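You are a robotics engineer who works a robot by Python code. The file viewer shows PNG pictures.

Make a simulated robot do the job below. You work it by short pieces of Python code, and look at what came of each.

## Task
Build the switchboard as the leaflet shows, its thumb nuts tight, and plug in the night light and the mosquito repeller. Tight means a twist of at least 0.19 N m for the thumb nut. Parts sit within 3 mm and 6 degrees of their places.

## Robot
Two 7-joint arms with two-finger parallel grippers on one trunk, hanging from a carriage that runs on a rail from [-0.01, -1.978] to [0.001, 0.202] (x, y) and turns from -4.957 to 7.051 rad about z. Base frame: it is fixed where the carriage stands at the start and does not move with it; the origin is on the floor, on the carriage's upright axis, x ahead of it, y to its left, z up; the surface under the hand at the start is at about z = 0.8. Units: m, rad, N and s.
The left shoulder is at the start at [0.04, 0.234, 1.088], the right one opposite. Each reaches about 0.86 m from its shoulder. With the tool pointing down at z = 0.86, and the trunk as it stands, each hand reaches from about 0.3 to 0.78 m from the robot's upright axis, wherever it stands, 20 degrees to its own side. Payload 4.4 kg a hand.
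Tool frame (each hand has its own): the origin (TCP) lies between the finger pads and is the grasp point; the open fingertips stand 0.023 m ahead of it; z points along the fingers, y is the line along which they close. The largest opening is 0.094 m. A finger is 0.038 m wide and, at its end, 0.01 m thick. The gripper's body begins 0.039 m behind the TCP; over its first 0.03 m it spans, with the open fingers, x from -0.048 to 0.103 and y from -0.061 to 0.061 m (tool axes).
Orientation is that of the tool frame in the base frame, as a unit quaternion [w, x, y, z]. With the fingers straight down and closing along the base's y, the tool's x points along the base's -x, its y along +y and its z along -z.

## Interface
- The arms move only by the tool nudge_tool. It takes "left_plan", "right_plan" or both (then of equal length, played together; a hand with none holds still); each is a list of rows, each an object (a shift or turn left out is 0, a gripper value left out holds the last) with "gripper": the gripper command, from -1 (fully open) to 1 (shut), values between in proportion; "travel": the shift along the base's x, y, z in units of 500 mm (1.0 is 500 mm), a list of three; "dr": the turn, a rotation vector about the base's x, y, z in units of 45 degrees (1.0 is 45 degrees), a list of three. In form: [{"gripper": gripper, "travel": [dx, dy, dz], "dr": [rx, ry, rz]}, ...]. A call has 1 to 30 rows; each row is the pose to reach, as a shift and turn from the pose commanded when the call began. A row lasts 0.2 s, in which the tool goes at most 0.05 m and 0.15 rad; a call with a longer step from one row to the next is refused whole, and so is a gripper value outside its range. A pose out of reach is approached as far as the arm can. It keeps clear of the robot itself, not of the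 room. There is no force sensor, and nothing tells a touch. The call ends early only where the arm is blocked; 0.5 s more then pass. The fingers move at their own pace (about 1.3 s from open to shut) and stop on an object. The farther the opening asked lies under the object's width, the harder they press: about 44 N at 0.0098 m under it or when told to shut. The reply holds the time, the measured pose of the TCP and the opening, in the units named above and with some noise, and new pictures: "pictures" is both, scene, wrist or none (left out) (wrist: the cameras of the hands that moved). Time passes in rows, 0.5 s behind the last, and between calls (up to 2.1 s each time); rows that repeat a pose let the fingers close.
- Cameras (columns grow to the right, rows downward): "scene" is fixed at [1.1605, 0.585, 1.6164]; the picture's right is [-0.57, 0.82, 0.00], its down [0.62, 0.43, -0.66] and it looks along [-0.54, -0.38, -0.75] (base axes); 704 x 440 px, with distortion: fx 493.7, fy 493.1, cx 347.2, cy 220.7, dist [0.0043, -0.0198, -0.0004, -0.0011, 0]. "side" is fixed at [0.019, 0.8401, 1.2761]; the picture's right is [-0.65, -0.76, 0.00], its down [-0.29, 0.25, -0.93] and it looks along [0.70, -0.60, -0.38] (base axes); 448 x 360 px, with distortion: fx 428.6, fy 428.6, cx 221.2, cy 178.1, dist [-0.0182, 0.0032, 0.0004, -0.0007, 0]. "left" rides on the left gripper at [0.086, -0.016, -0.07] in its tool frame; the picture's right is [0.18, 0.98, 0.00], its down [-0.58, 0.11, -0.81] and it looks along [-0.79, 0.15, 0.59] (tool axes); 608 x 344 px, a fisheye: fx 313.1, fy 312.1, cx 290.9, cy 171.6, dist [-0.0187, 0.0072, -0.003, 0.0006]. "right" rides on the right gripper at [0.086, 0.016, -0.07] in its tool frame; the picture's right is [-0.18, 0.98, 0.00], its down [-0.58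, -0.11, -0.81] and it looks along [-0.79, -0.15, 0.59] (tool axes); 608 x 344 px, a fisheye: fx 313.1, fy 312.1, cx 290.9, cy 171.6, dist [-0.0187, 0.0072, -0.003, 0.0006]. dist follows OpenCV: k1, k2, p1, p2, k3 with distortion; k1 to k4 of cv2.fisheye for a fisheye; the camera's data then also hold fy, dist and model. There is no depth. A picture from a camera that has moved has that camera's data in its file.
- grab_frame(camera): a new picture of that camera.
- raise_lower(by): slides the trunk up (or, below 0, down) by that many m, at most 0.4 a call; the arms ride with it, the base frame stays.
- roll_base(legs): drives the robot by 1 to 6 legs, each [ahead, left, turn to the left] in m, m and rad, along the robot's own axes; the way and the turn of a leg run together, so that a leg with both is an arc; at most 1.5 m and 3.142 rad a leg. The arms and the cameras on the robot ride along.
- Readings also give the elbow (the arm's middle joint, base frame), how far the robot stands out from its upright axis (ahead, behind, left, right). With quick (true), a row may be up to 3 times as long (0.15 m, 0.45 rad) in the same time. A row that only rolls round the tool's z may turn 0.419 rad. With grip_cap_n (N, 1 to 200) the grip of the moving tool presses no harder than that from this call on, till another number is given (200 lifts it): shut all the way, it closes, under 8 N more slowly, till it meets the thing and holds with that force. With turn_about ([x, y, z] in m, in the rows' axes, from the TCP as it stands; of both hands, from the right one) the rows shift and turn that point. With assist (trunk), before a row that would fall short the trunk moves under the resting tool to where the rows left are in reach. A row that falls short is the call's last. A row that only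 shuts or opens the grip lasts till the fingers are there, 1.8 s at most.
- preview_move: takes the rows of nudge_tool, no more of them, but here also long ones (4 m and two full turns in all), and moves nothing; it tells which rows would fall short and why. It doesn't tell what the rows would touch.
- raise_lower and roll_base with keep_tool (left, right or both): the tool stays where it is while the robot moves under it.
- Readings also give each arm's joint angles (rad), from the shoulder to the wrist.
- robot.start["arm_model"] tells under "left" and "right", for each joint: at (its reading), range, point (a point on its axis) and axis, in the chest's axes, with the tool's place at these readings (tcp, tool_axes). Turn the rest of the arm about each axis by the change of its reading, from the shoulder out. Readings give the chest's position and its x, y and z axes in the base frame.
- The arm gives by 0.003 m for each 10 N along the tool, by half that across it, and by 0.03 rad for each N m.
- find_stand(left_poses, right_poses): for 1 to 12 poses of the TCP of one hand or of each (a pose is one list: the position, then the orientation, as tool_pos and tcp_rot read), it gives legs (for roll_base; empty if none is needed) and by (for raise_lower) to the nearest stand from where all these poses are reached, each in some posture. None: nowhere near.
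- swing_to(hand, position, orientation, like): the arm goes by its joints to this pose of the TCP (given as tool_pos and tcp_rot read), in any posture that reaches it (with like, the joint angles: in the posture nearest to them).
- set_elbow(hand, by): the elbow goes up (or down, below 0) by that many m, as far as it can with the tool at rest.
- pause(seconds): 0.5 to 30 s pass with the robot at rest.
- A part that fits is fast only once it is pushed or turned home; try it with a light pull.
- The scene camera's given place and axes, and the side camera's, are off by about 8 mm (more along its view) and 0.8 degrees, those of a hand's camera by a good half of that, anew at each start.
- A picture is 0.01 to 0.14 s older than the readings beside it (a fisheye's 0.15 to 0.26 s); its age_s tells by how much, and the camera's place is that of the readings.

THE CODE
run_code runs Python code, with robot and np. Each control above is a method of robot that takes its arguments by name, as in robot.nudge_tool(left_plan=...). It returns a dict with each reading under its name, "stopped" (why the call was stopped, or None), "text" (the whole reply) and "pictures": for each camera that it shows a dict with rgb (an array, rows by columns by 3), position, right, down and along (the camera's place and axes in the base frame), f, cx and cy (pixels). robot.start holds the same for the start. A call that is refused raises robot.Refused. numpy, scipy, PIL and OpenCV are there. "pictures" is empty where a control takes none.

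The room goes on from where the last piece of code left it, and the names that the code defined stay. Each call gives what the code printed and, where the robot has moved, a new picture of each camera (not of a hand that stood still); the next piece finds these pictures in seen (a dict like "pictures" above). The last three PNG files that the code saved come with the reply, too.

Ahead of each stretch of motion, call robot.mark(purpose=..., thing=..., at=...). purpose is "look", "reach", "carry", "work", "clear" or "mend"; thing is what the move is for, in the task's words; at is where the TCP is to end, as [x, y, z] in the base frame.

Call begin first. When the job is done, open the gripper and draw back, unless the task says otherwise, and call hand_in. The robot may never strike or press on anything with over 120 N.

Request:
begin()

```text
The code runs in /workdir/runs/start0.
clock: 0.0
left_tool_pos: [0.4348, 0.3724, 1.1093]
left_tcp_rot: [0.0, -0.001, 1.0, 0.001]
left_width: 0.094
left_joint angles: [-0.45, 2.129, 0.658, 1.906, 2.084, -1.529, 0.627]
left_elbow: [0.1549, 0.5408, 1.2714]
right_tool_pos: [0.4972, 0.0046, 1.1268]
right_tcp_rot: [0.0, 0.0, 1.0, 0.0]
right_width: 0.0939
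right_joint angles: [1.82, 0.232, -1.34, 1.517, -1.333, 1.864, -1.792]
right_elbow: [0.3997, -0.2899, 1.1866]
trunk travel left (down, up): [-0.225, 0.545]
robot x, y, heading: [-0.003, 0.0002, 0.003]
stands out: [0.544, 0.094, 0.625, 0.362]
chest position: [0.0001, 0.0012, 1.0876]
chest axes: [[1.0, 0.0, 0.0], [0.0, 1.0, 0.0], [0.0, 0.0, 1.0]]
at 0 s; pictures: scene, right, left, side
```

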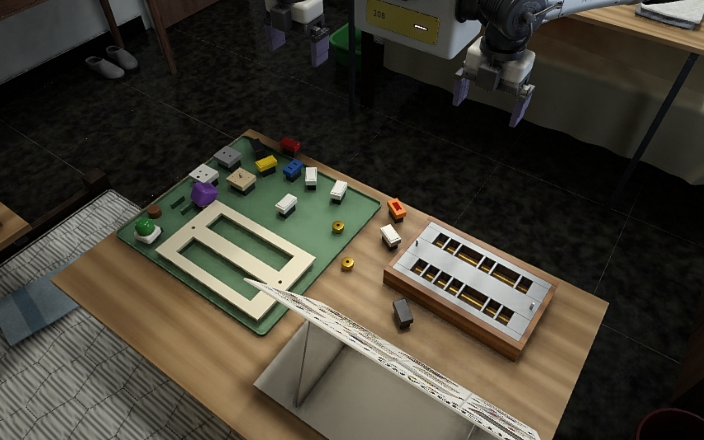

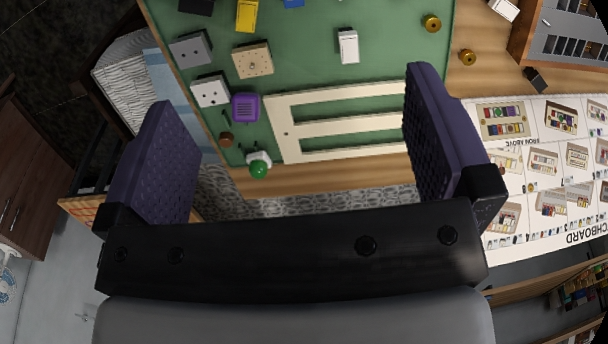

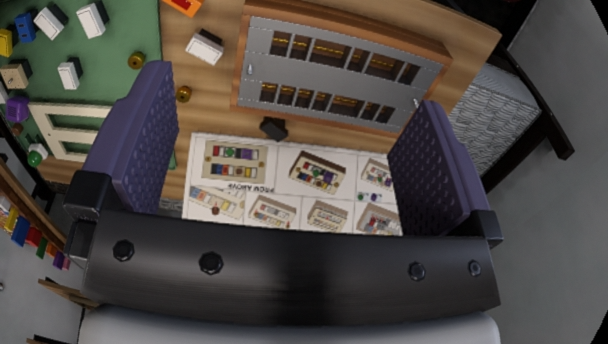

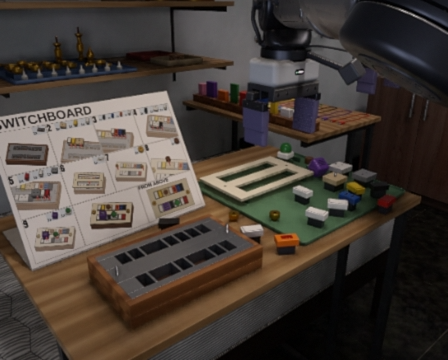

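```python
import numpy as np, cv2, json
from PIL import Image
print(robot.start.keys())
for k,v in robot.start.items():
    if k not in ('pictures','text'): print(k, v)
P=robot.start['pictures']
for k,v in P.items():
    print(k,{a:(b if a!='rgb' else b.shape) for a,b in v.items()})
def up(img,box,s,name):
    x0,y0,x1,y1=box
    im=Image.fromarray(img[y0:y1,x0:x1]).resize((int((x1-x0)*s),int((y1-y0)*s)),Image.LANCZOS)
    im.save(name)
up(P['side']['rgb'],(0,80,220,280),6,'a.png')
up(P['scene']['rgb'],(100,110,420,350),4,'b.png')
up(P['scene']['rgb'],(370,180,590,380),5,'c.png')
```

```text
dict_keys(['stopped', 'text', 'clock', 'left_tool_pos', 'left_tcp_rot', 'left_width', 'left_joint angles', 'left_elbow', 'right_tool_pos', 'right_tcp_rot', 'right_width', 'right_joint angles', 'right_elbow', 'trunk travel left (down, up)', 'robot x, y, heading', 'stands out', 'chest position', 'chest axes', 'pictures', 'arm_model'])
stopped None
clock 0.0
left_tool_pos [0.4348, 0.3724, 1.1093]
left_tcp_rot [0.0, -0.001, 1.0, 0.001]
left_width 0.094
left_joint angles [-0.45, 2.129, 0.658, 1.906, 2.084, -1.529, 0.627]
left_elbow [0.1549, 0.5408, 1.2714]
right_tool_pos [0.4972, 0.0046, 1.1268]
right_tcp_rot [0.0, 0.0, 1.0, 0.0]
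right_width 0.0939
right_joint angles [1.82, 0.232, -1.34, 1.517, -1.333, 1.864, -1.792]
right_elbow [0.3997, -0.2899, 1.1866]
trunk travel left (down, up) [-0.225, 0.545]
robot x, y, heading [-0.003, 0.0002, 0.003]
stands out [0.544, 0.094, 0.625, 0.362]
chest position [0.0001, 0.0012, 1.0876]
chest axes [[1.0, 0.0, 0.0], [0.0, 1.0, 0.0], [0.0, 0.0, 1.0]]
arm_model {'left': {'at': [-0.45082, 2.12965, 0.65764, 1.90625, 2.08375, -1.52821, 0.62675], 'range': [[-1.15192, 2.96706], [-0.40143, 2.56563], [-2.56563, 2.56563], [0.03491, 2.51327], [-2.86234, 2.86234], [-2.00713, 2.00713], [-3.00197, 3.00197]], 'point': [[0.04, 0.1614, 0.0], [0.04, 0.2344, 0.0], [0.066, 0.3296, 0.0536], [0.1559, 0.5417, 0.1826], [0.2567, 0.5025, 0.1935], [0.436, 0.373, 0.1841], [0.436, 0.373, 0.1291]], 'axis': [[0.0, -1.0, 0.0], [0.9001, 0.0, -0.4358], [-0.2311, -0.8478, -0.4773], [0.2578, 0.4197, -0.8703], [-0.8099, 0.5851, 0.0423], [-0.5856, -0.8106, -0.0004], [-0.0005, -0.0001, 1.0]], 'slides': [False, False, False, False, False, False, False], 'tcp': [0.436, 0.373, 0.0221], 'tool_axes': [[-1.0, -0.001, -0.0005], [-0.001, 1.0, 0.0001], [0.0005, 0.0001, -1.0]]}, 'right': {'at': [1.81968, 0.23178, -1.34006, 1.51704, -1.33378, 1.86384, -1.79315], 'range': [[-1.15192, 2.96706], [-0.40143, 2.56563], [-2.56563, 2.56563], [0.03491, 2.51327], [-2.86234, 2.86234], [-2.00713, 2.00713], [-3.00197, 3.00197]], 'point': [[0.04, -0.1614, 0.0], [0.04, -0.2343, 0.0], [0.146, -0.2602, 0.027], [0.3983, -0.2908, 0.0985], [0.4494, -0.2023, 0.1356], [0.4961, 0.0044, 0.1996], [0.4961, 0.0044, 0.1446]], 'axis': [[0.0, -1.0, 0.0], [0.2464, 0.0, -0.9692], [0.9432, -0.2298, 0.2398], [-0.2908, -0.2226, 0.9305], [0.211, 0.9337, 0.2892], [-0.9754, 0.2203, 0.0001], [-0.0001, 0.0003, -1.0]], 'slides': [False, False, False, False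, False, False, False], 'tcp': [0.4961, 0.0044, 0.0376], 'tool_axes': [[-1.0, -0.0002, 0.0001], [-0.0002, 1.0, 0.0003], [-0.0001, 0.0003, -1.0]]}}
scene {'position': array([1.1605, 0.585 , 1.6164]), 'right': array([-0.5693,  0.8221,  0.    ]), 'down': array([ 0.6164,  0.4268, -0.6617]), 'along': array([-0.544 , -0.3767, -0.7498]), 'f': 493.7, 'cx': 347.2, 'cy': 220.7, 'fy': 493.1, 'dist': array([ 0.0043, -0.0198, -0.0004, -0.0011,  0.    ]), 'model': 'radial', 'age_s': 0.119, 'rgb': (440, 704, 3)}
right {'position': array([0.4098, 0.0192, 1.1951]), 'right': array([1.838e-01, 9.829e-01, 2.000e-04]), 'down': array([ 0.5819, -0.109 ,  0.8059]), 'along': array([ 0.7922, -0.1481, -0.592 ]), 'f': 313.1, 'cx': 290.9, 'cy': 171.6, 'fy': 312.1, 'dist': array([-0.0187,  0.0072, -0.003 ,  0.0006]), 'model': 'fisheye', 'age_s': 0.207, 'rgb': (344, 608, 3)}
left {'position': array([0.3503, 0.3566, 1.1807]), 'right': array([-1.850e-01,  9.827e-01, -1.000e-04]), 'down': array([0.5818, 0.1095, 0.8059]), 'along': array([ 0.7921,  0.149 , -0.592 ]), 'f': 313.1, 'cx': 290.9, 'cy': 171.6, 'fy': 312.1, 'dist': array([-0.0187,  0.0072, -0.003 ,  0.0006]), 'model': 'fisheye', 'age_s': 0.244, 'rgb': (344, 608, 3)}
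side {'position': array([0.019 , 0.8401, 1.2761]), 'right': array([-0.6483, -0.7614,  0.    ]), 'down': array([-0.2891,  0.2461, -0.9251]), 'along': array([ 0.7044, -0.5997, -0.3796]), 'f': 428.6, 'cx': 221.2, 'cy': 178.1, 'fy': 428.6, 'dist': array([-0.0182,  0.0032,  0.0004, -0.0007,  0.    ]), 'model': 'radial', 'age_s': 0.095, 'rgb': (360, 448, 3)}
at 0 s; pictures: a.png, b.png, c.png
```

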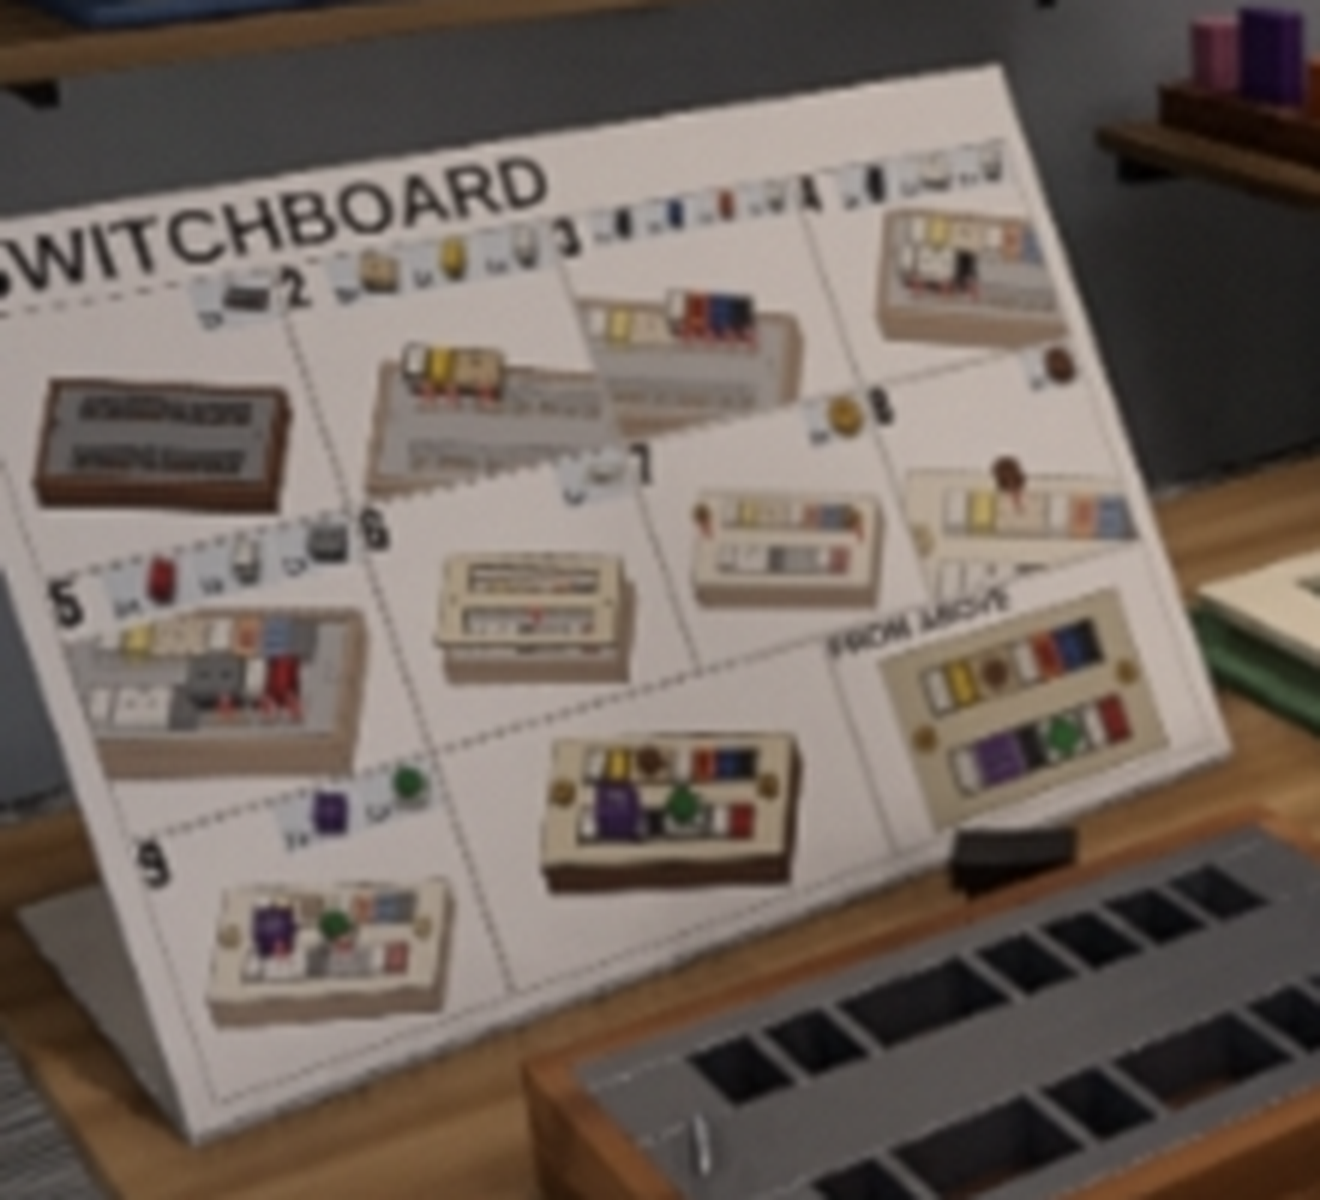

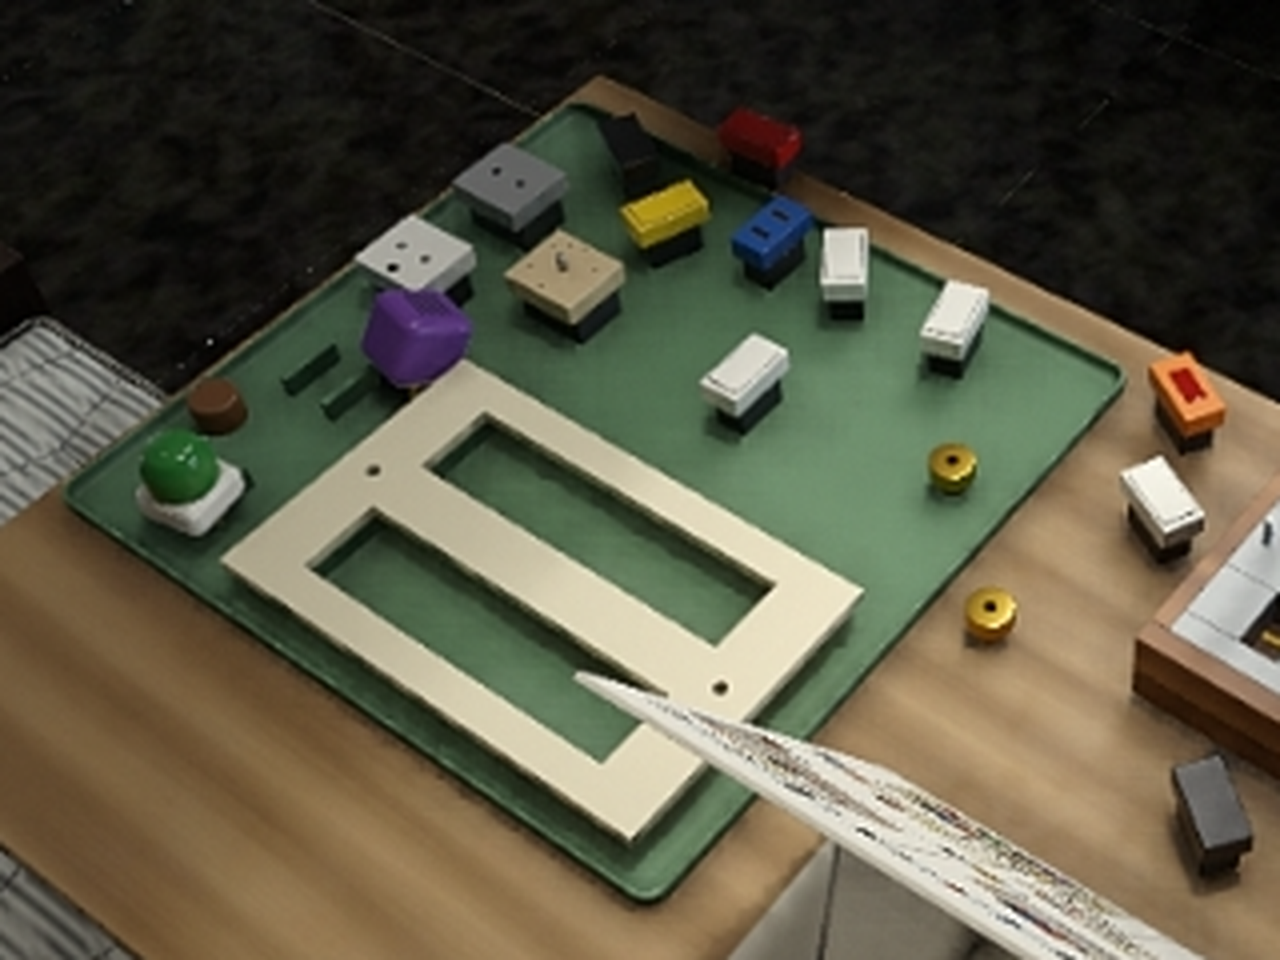

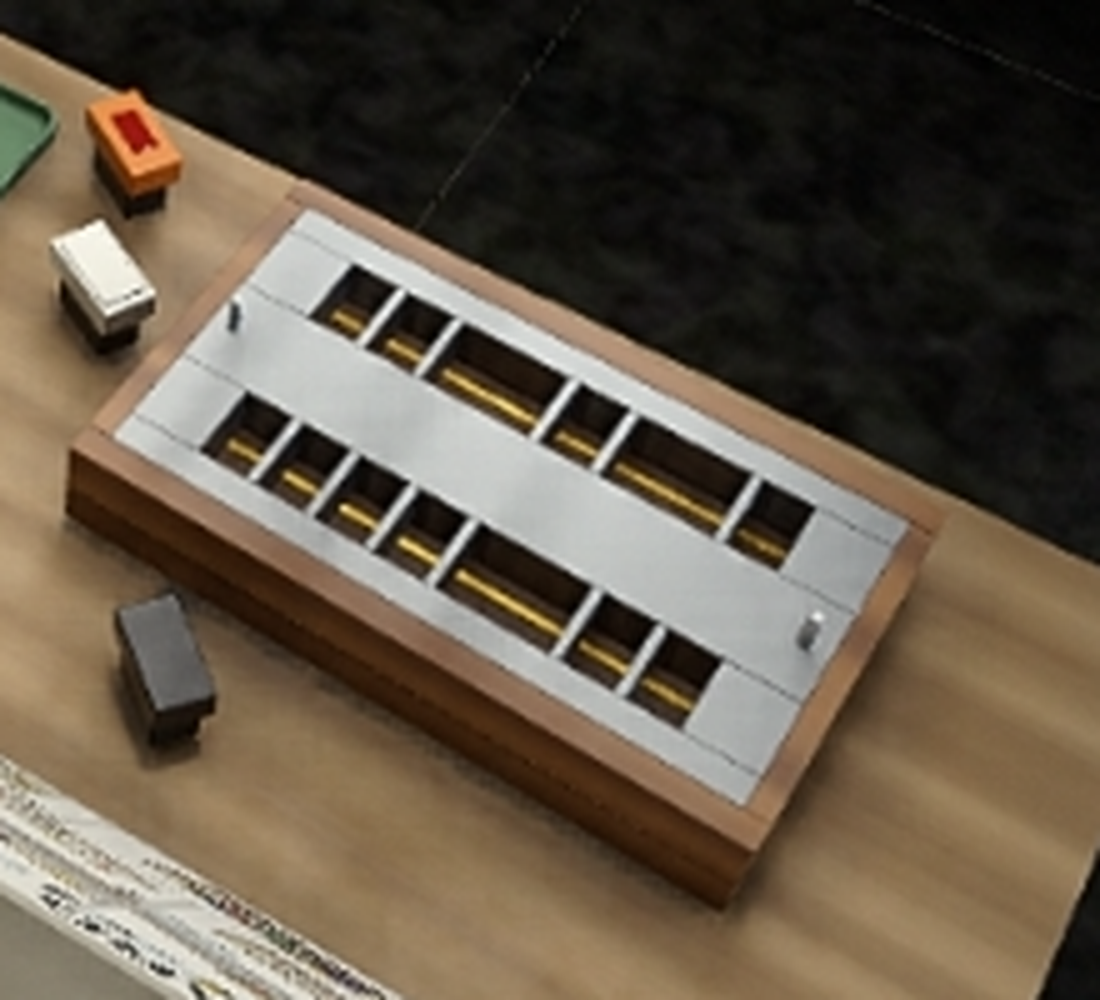

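```python
def grab(cam):
    r=robot.grab_frame(camera=cam)
    return r['pictures'][cam]
def avg(cam,n=8):
    ps=[grab(cam) for i in range(n)]
    p=dict(ps[-1])
    p['rgbf']=np.mean([q['rgb'].astype(np.float32) for q in ps],0)
    p['rgb']=p['rgbf'].round().clip(0,255).astype(np.uint8)
    for k in ('position','right','down','along'):
        p[k]=np.mean([q[k] for q in ps],0)
    return p
import time
t=time.time()
A0={c:avg(c,10) for c in ('scene','side','left','right')}
print(time.time()-t)
r=robot.grab_frame(camera='side'); print(r['text'])
def up(img,box,s,name,rot=0,gain=1.0,sharp=0):
    x0,y0,x1,y1=box
    c=img[y0:y1,x0:x1].astype(np.float32)
    c=cv2.resize(c,None,fx=s,fy=s,interpolation=cv2.INTER_CUBIC)
    if sharp: c=c+sharp*(c-cv2.GaussianBlur(c,(0,0),s*1.0))
    c=(c*gain).clip(0,255).astype(np.uint8)
    im=Image.fromarray(c)
    if rot: im=im.rotate(rot,expand=True)
    im.save(name)
up(A0['side']['rgbf'],(0,80,220,280),6,'a.png',gain=1.3,sharp=1)
up(A0['left']['rgbf'],(170,120,420,245),6,'b.png',rot=180,gain=1.2,sharp=1)
up(A0['right']['rgbf'],(450,80,608,270),7,'c.png',rot=180,gain=1.1,sharp=1)
```

```text
20.661802768707275
taken
at 0 s; pictures: a.png, b.png, c.png
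```

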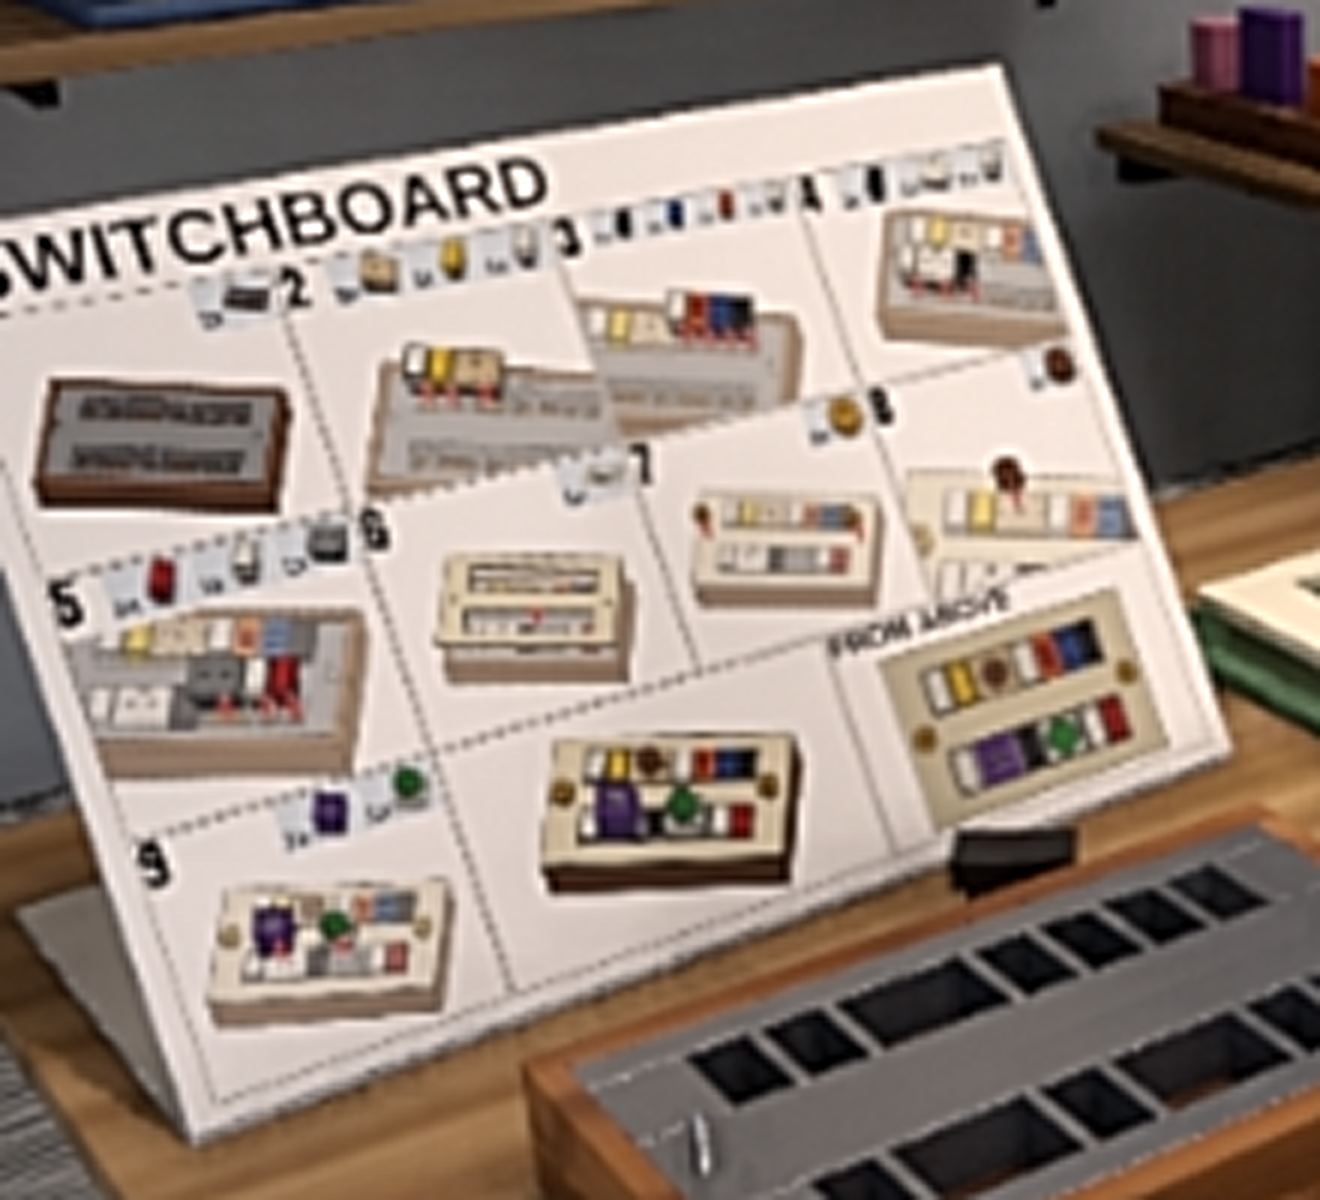

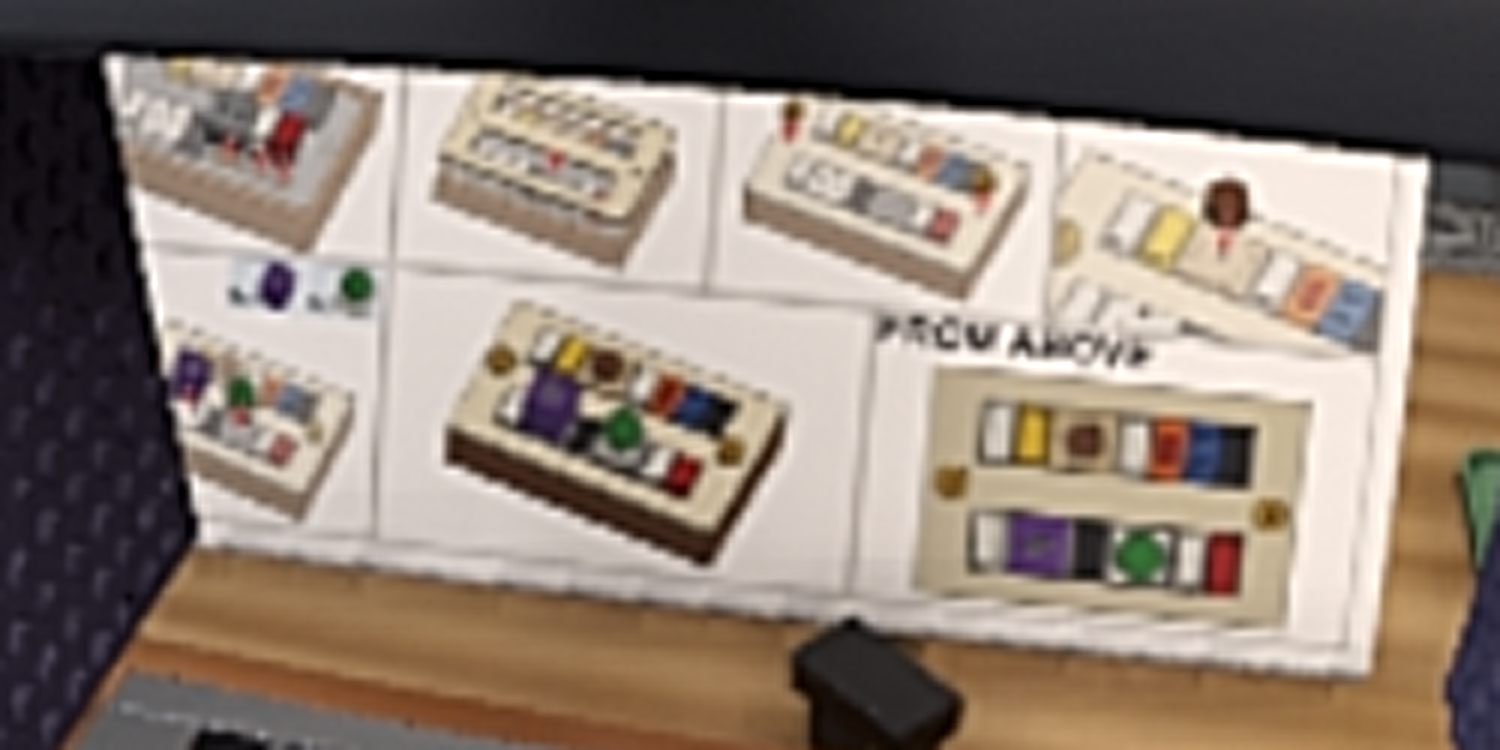

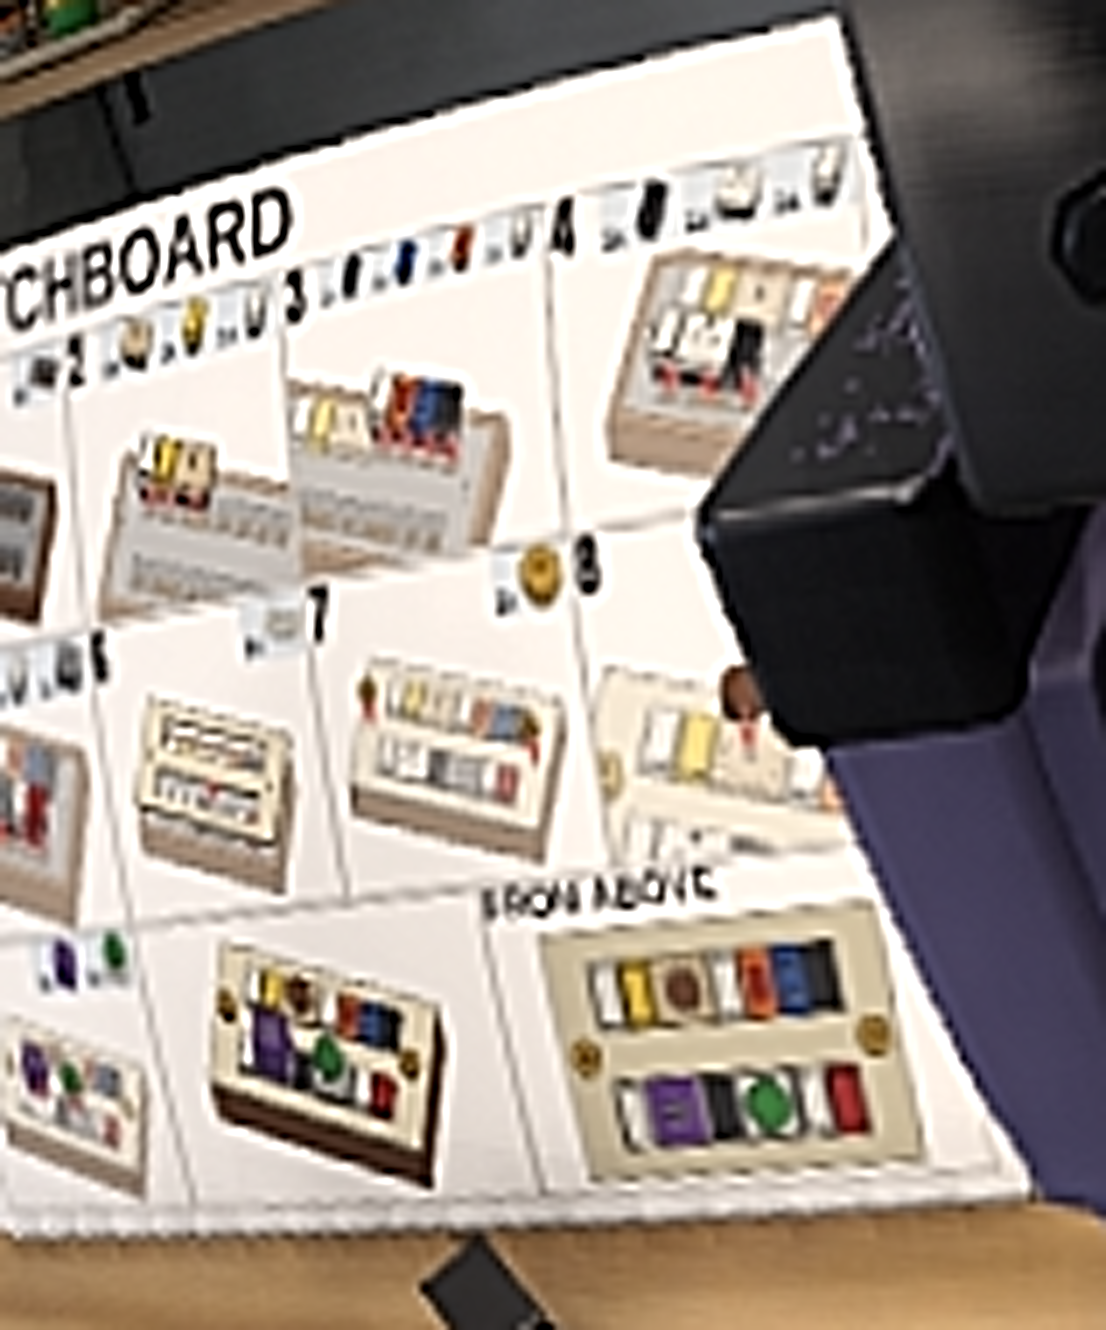

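```python
from scipy.spatial.transform import Rotation as Rot
from scipy.optimize import least_squares
def camR(p): 
    M=np.array([p['right'],p['down'],p['along']],float)
    U,S,Vt=np.linalg.svd(M); return U@Vt     # rows = axes
def proj(p,X):
    X=np.atleast_2d(np.asarray(X,float))
    c=(X-p['position'])@camR(p).T
    d=p['dist']
    if p['model']=='fisheye':
        r=np.hypot(c[:,0],c[:,1]); th=np.arctan2(r,c[:,2])
        td=th*(1+d[0]*th**2+d[1]*th**4+d[2]*th**6+d[3]*th**8)
        s=td/np.maximum(r,1e-12)
        x=c[:,0]*s;y=c[:,1]*s
    else:
        a=c[:,0]/c[:,2];b=c[:,1]/c[:,2];r2=a*a+b*b
        k=1+d[0]*r2+d[1]*r2**2+d[4]*r2**3
        x=a*k+2*d[2]*a*b+d[3]*(r2+2*a*a); y=b*k+d[2]*(r2+2*b*b)+2*d[3]*a*b
    return np.stack([p['f']*x+p['cx'],p['fy']*y+p['cy']],1)
def ray(p,uv):
    uv=np.atleast_2d(np.asarray(uv,float))
    x=(uv[:,0]-p['cx'])/p['f'];y=(uv[:,1]-p['cy'])/p['fy'];d=p['dist']
    if p['model']=='fisheye':
        td=np.hypot(x,y);th=td.copy()
        for i in range(12): th=td/(1+d[0]*th**2+d[1]*th**4+d[2]*th**6+d[3]*th**8)
        s=np.sin(th)/np.maximum(td,1e-12)
        c=np.stack([x*s,y*s,np.cos(th)],1)
    else:
        a=x.copy();b=y.copy()
        for i in range(12):
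            r2=a*a+b*b;k=1+d[0]*r2+d[1]*r2**2+d[4]*r2**3
            a=(x-(2*d[2]*a*b+d[3]*(r2+2*a*a)))/k;b=(y-(d[2]*(r2+2*b*b)+2*d[3]*a*b))/k
        c=np.stack([a,b,np.ones_like(a)],1);c/=np.linalg.norm(c,axis=1)[:,None]
    return c@camR(p)
def onz(p,uv,z):
    d=ray(p,uv);t=(z-p['position'][2])/d[:,2]
    return p['position']+d*t[:,None]
def tri(obs):
    A=np.zeros((3,3));b=np.zeros(3)
    for p,uv in obs:
        d=ray(p,uv)[0];M=np.eye(3)-np.outer(d,d);A+=M;b+=M@p['position']
    X=np.linalg.solve(A,b)
    return X,[np.round(proj(p,X)[0]-uv,1) for p,uv in obs]
def ortho(p,x0,x1,y0,y1,z,res=0.0005,key=None):
    # picture as seen by the robot: up=+x, left=+y
    xs=np.arange(x1,x0,-res);ys=np.arange(y1,y0,-res)
    Y,X=np.meshgrid(ys,xs)
    uv=proj(p,np.stack([X.ravel(),Y.ravel(),np.full(X.size,z)],1)).astype(np.float32)
    src=p.get('rgbf',p['rgb']).astype(np.float32)
    return cv2.remap(src,uv[:,0].reshape(X.shape),uv[:,1].reshape(X.shape),cv2.INTER_CUBIC).clip(0,255).astype(np.uint8)
def grid(img,x1,y1,res,step=0.05):
    img=np.ascontiguousarray(img).copy();h,w=img.shape[:2]
    for x in np.arange(np.ceil((x1-h*res)/step)*step,x1,step):
        r=int(round((x1-x)/res));cv2.line(img,(0,r),(12,r),(0,255,255),1);cv2.putText(img,'%.3f'%x,(14,r+4),0,0.4,(0,255,255),1)
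        for y in np.arange(np.ceil((y1-w*res)/step)*step,y1,step):
            c=int(round((y1-y)/res));cv2.drawMarker(img,(c,r),(0,255,255),cv2.MARKER_CROSS,5,1)
    for y in np.arange(np.ceil((y1-w*res)/step)*step,y1,step):
        c=int(round((y1-y)/res));cv2.putText(img,'%.3f'%y,(c-18,12),0,0.4,(0,255,255),1)
    return img
def sv(img,name): Image.fromarray(np.asarray(img).clip(0,255).astype(np.uint8)).save(name)
sv(grid(ortho(A0['scene'],0.25,0.85,-0.3,0.65,0.83,0.0006),0.85,0.65,0.0006),'a.png')
sv(grid(ortho(A0['left'],0.25,0.85,-0.3,0.65,0.83,0.0006),0.85,0.65,0.0006),'b.png')
sv(grid(ortho(A0['right'],0.25,0.85,-0.3,0.65,0.83,0.0006),0.85,0.65,0.0006),'c.png')
```

```text
at 0 s; pictures: a.png, b.png, c.png
```

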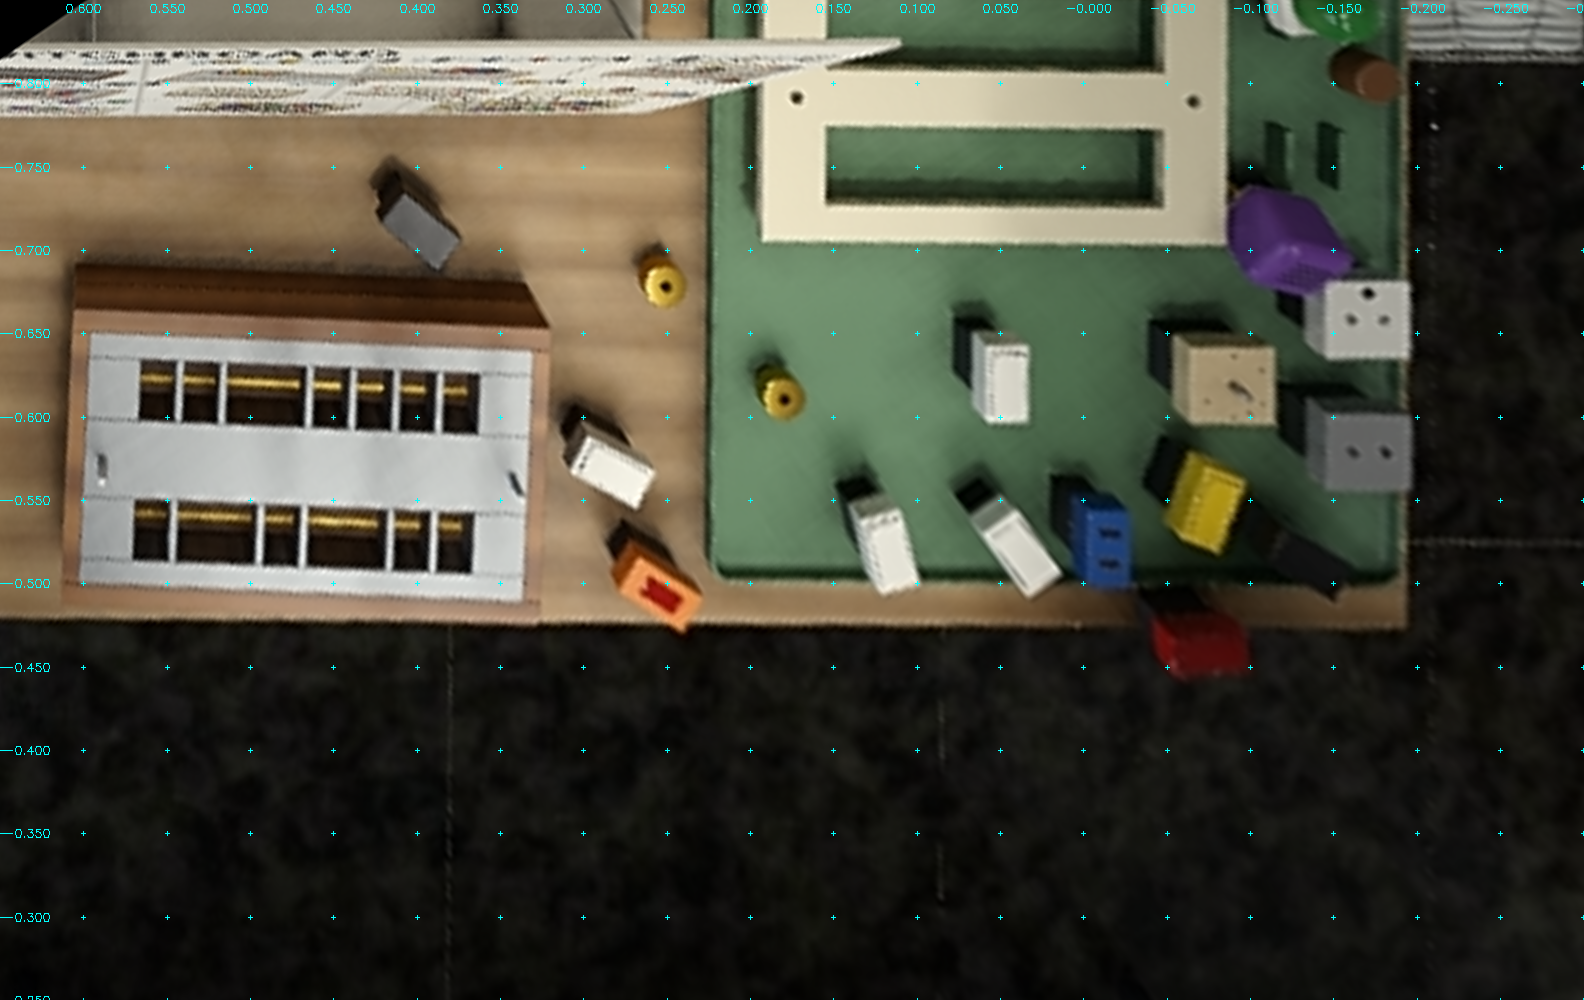

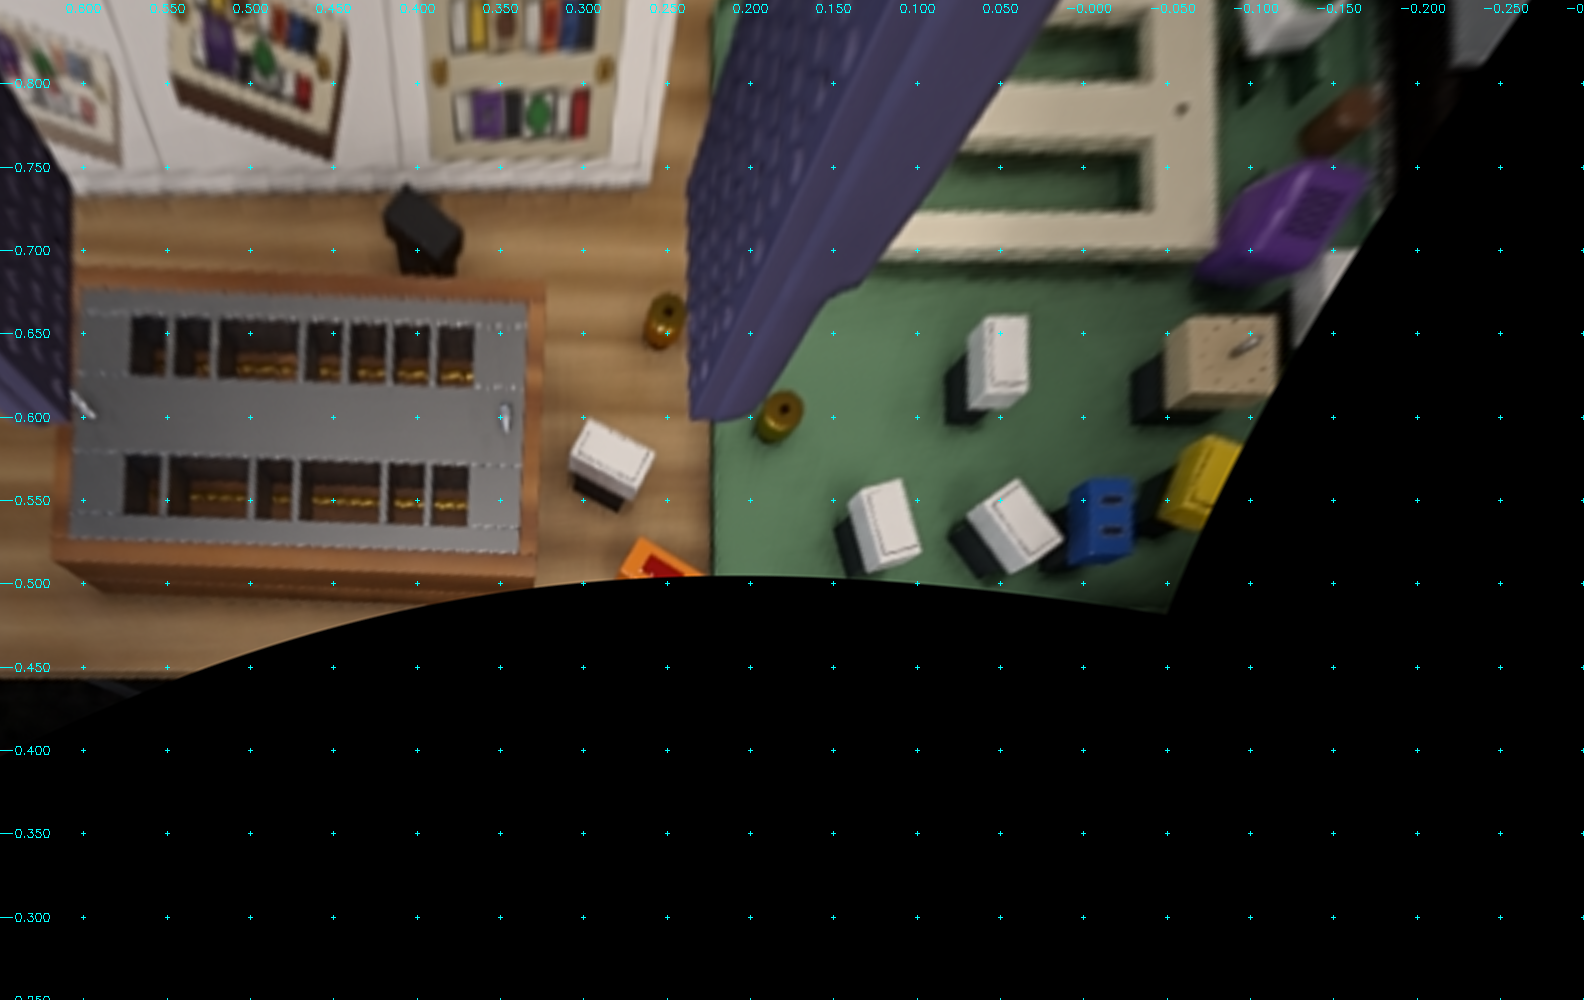

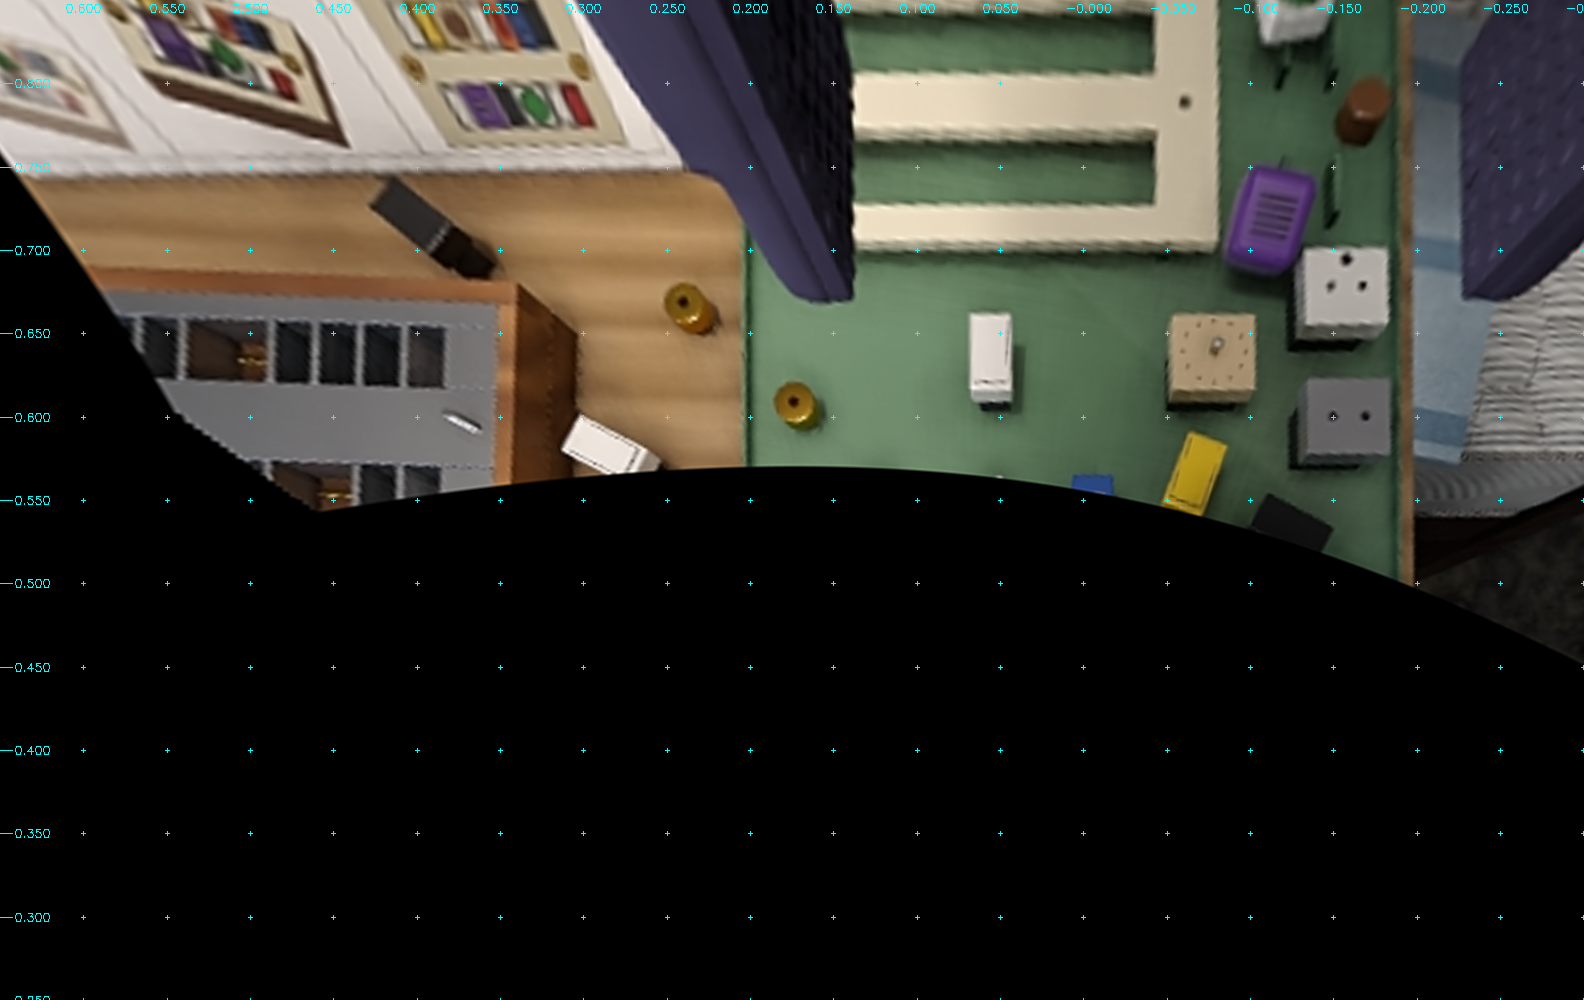

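```python
def zoom(p,box,s,name=None,gain=1.0,gamma=1.0,step=10,pts=None,lines=None,sharp=0.5):
    img=p.get('rgbf',p['rgb']).astype(np.float32)
    x0,y0,x1,y1=[int(v) for v in box]
    W=int((x1-x0)*s);H=int((y1-y0)*s)
    # output pixel (i,j) <-> source (x0+i/s, y0+j/s)
    M=np.array([[1/s,0,x0],[0,1/s,y0]],np.float32)
    c=cv2.warpAffine(img,M,(W,H),flags=cv2.INTER_CUBIC|cv2.WARP_INVERSE_MAP)
    if sharp: c=c+sharp*(c-cv2.GaussianBlur(c,(0,0),s*1.0))
    c=(255*((c*gain).clip(0,255)/255)**gamma).astype(np.uint8)
    if step:
        for x in range((x0//step+1)*step,x1,step):
            i=int((x-x0)*s);cv2.line(c,(i,0),(i,8),(0,255,255),1);cv2.putText(c,str(x),(i-12,20),0,0.38,(0,255,255),1)
        for y in range((y0//step+1)*step,y1,step):
            j=int((y-y0)*s);cv2.line(c,(0,j),(8,j),(0,255,255),1);cv2.putText(c,str(y),(10,j+4),0,0.38,(0,255,255),1)
    if lines is not None:
        for L in lines:
            q=((np.asarray(L)-[x0,y0])*s*16).round().astype(np.int32)
            cv2.polylines(c,[q],False,(255,0,255),1,cv2.LINE_AA,4)
    if pts is not None:
        for u,v in pts: cv2.drawMarker(c,(int(round((u-x0)*s)),int(round((v-y0)*s))),(255,0,0),cv2.MARKER_CROSS,9,1)
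    if name: sv(c,name)
    return c
zoom(A0['scene'],(110,120,310,260),8,'a.png',gamma=0.7)
zoom(A0['right'],(150,0,380,190),6,'b.png',gamma=0.7)
zoom(A0['side'],(190,130,420,270),7,'c.png',gamma=0.6)
```

```text
at 0 s; pictures: a.png, b.png, c.png
```

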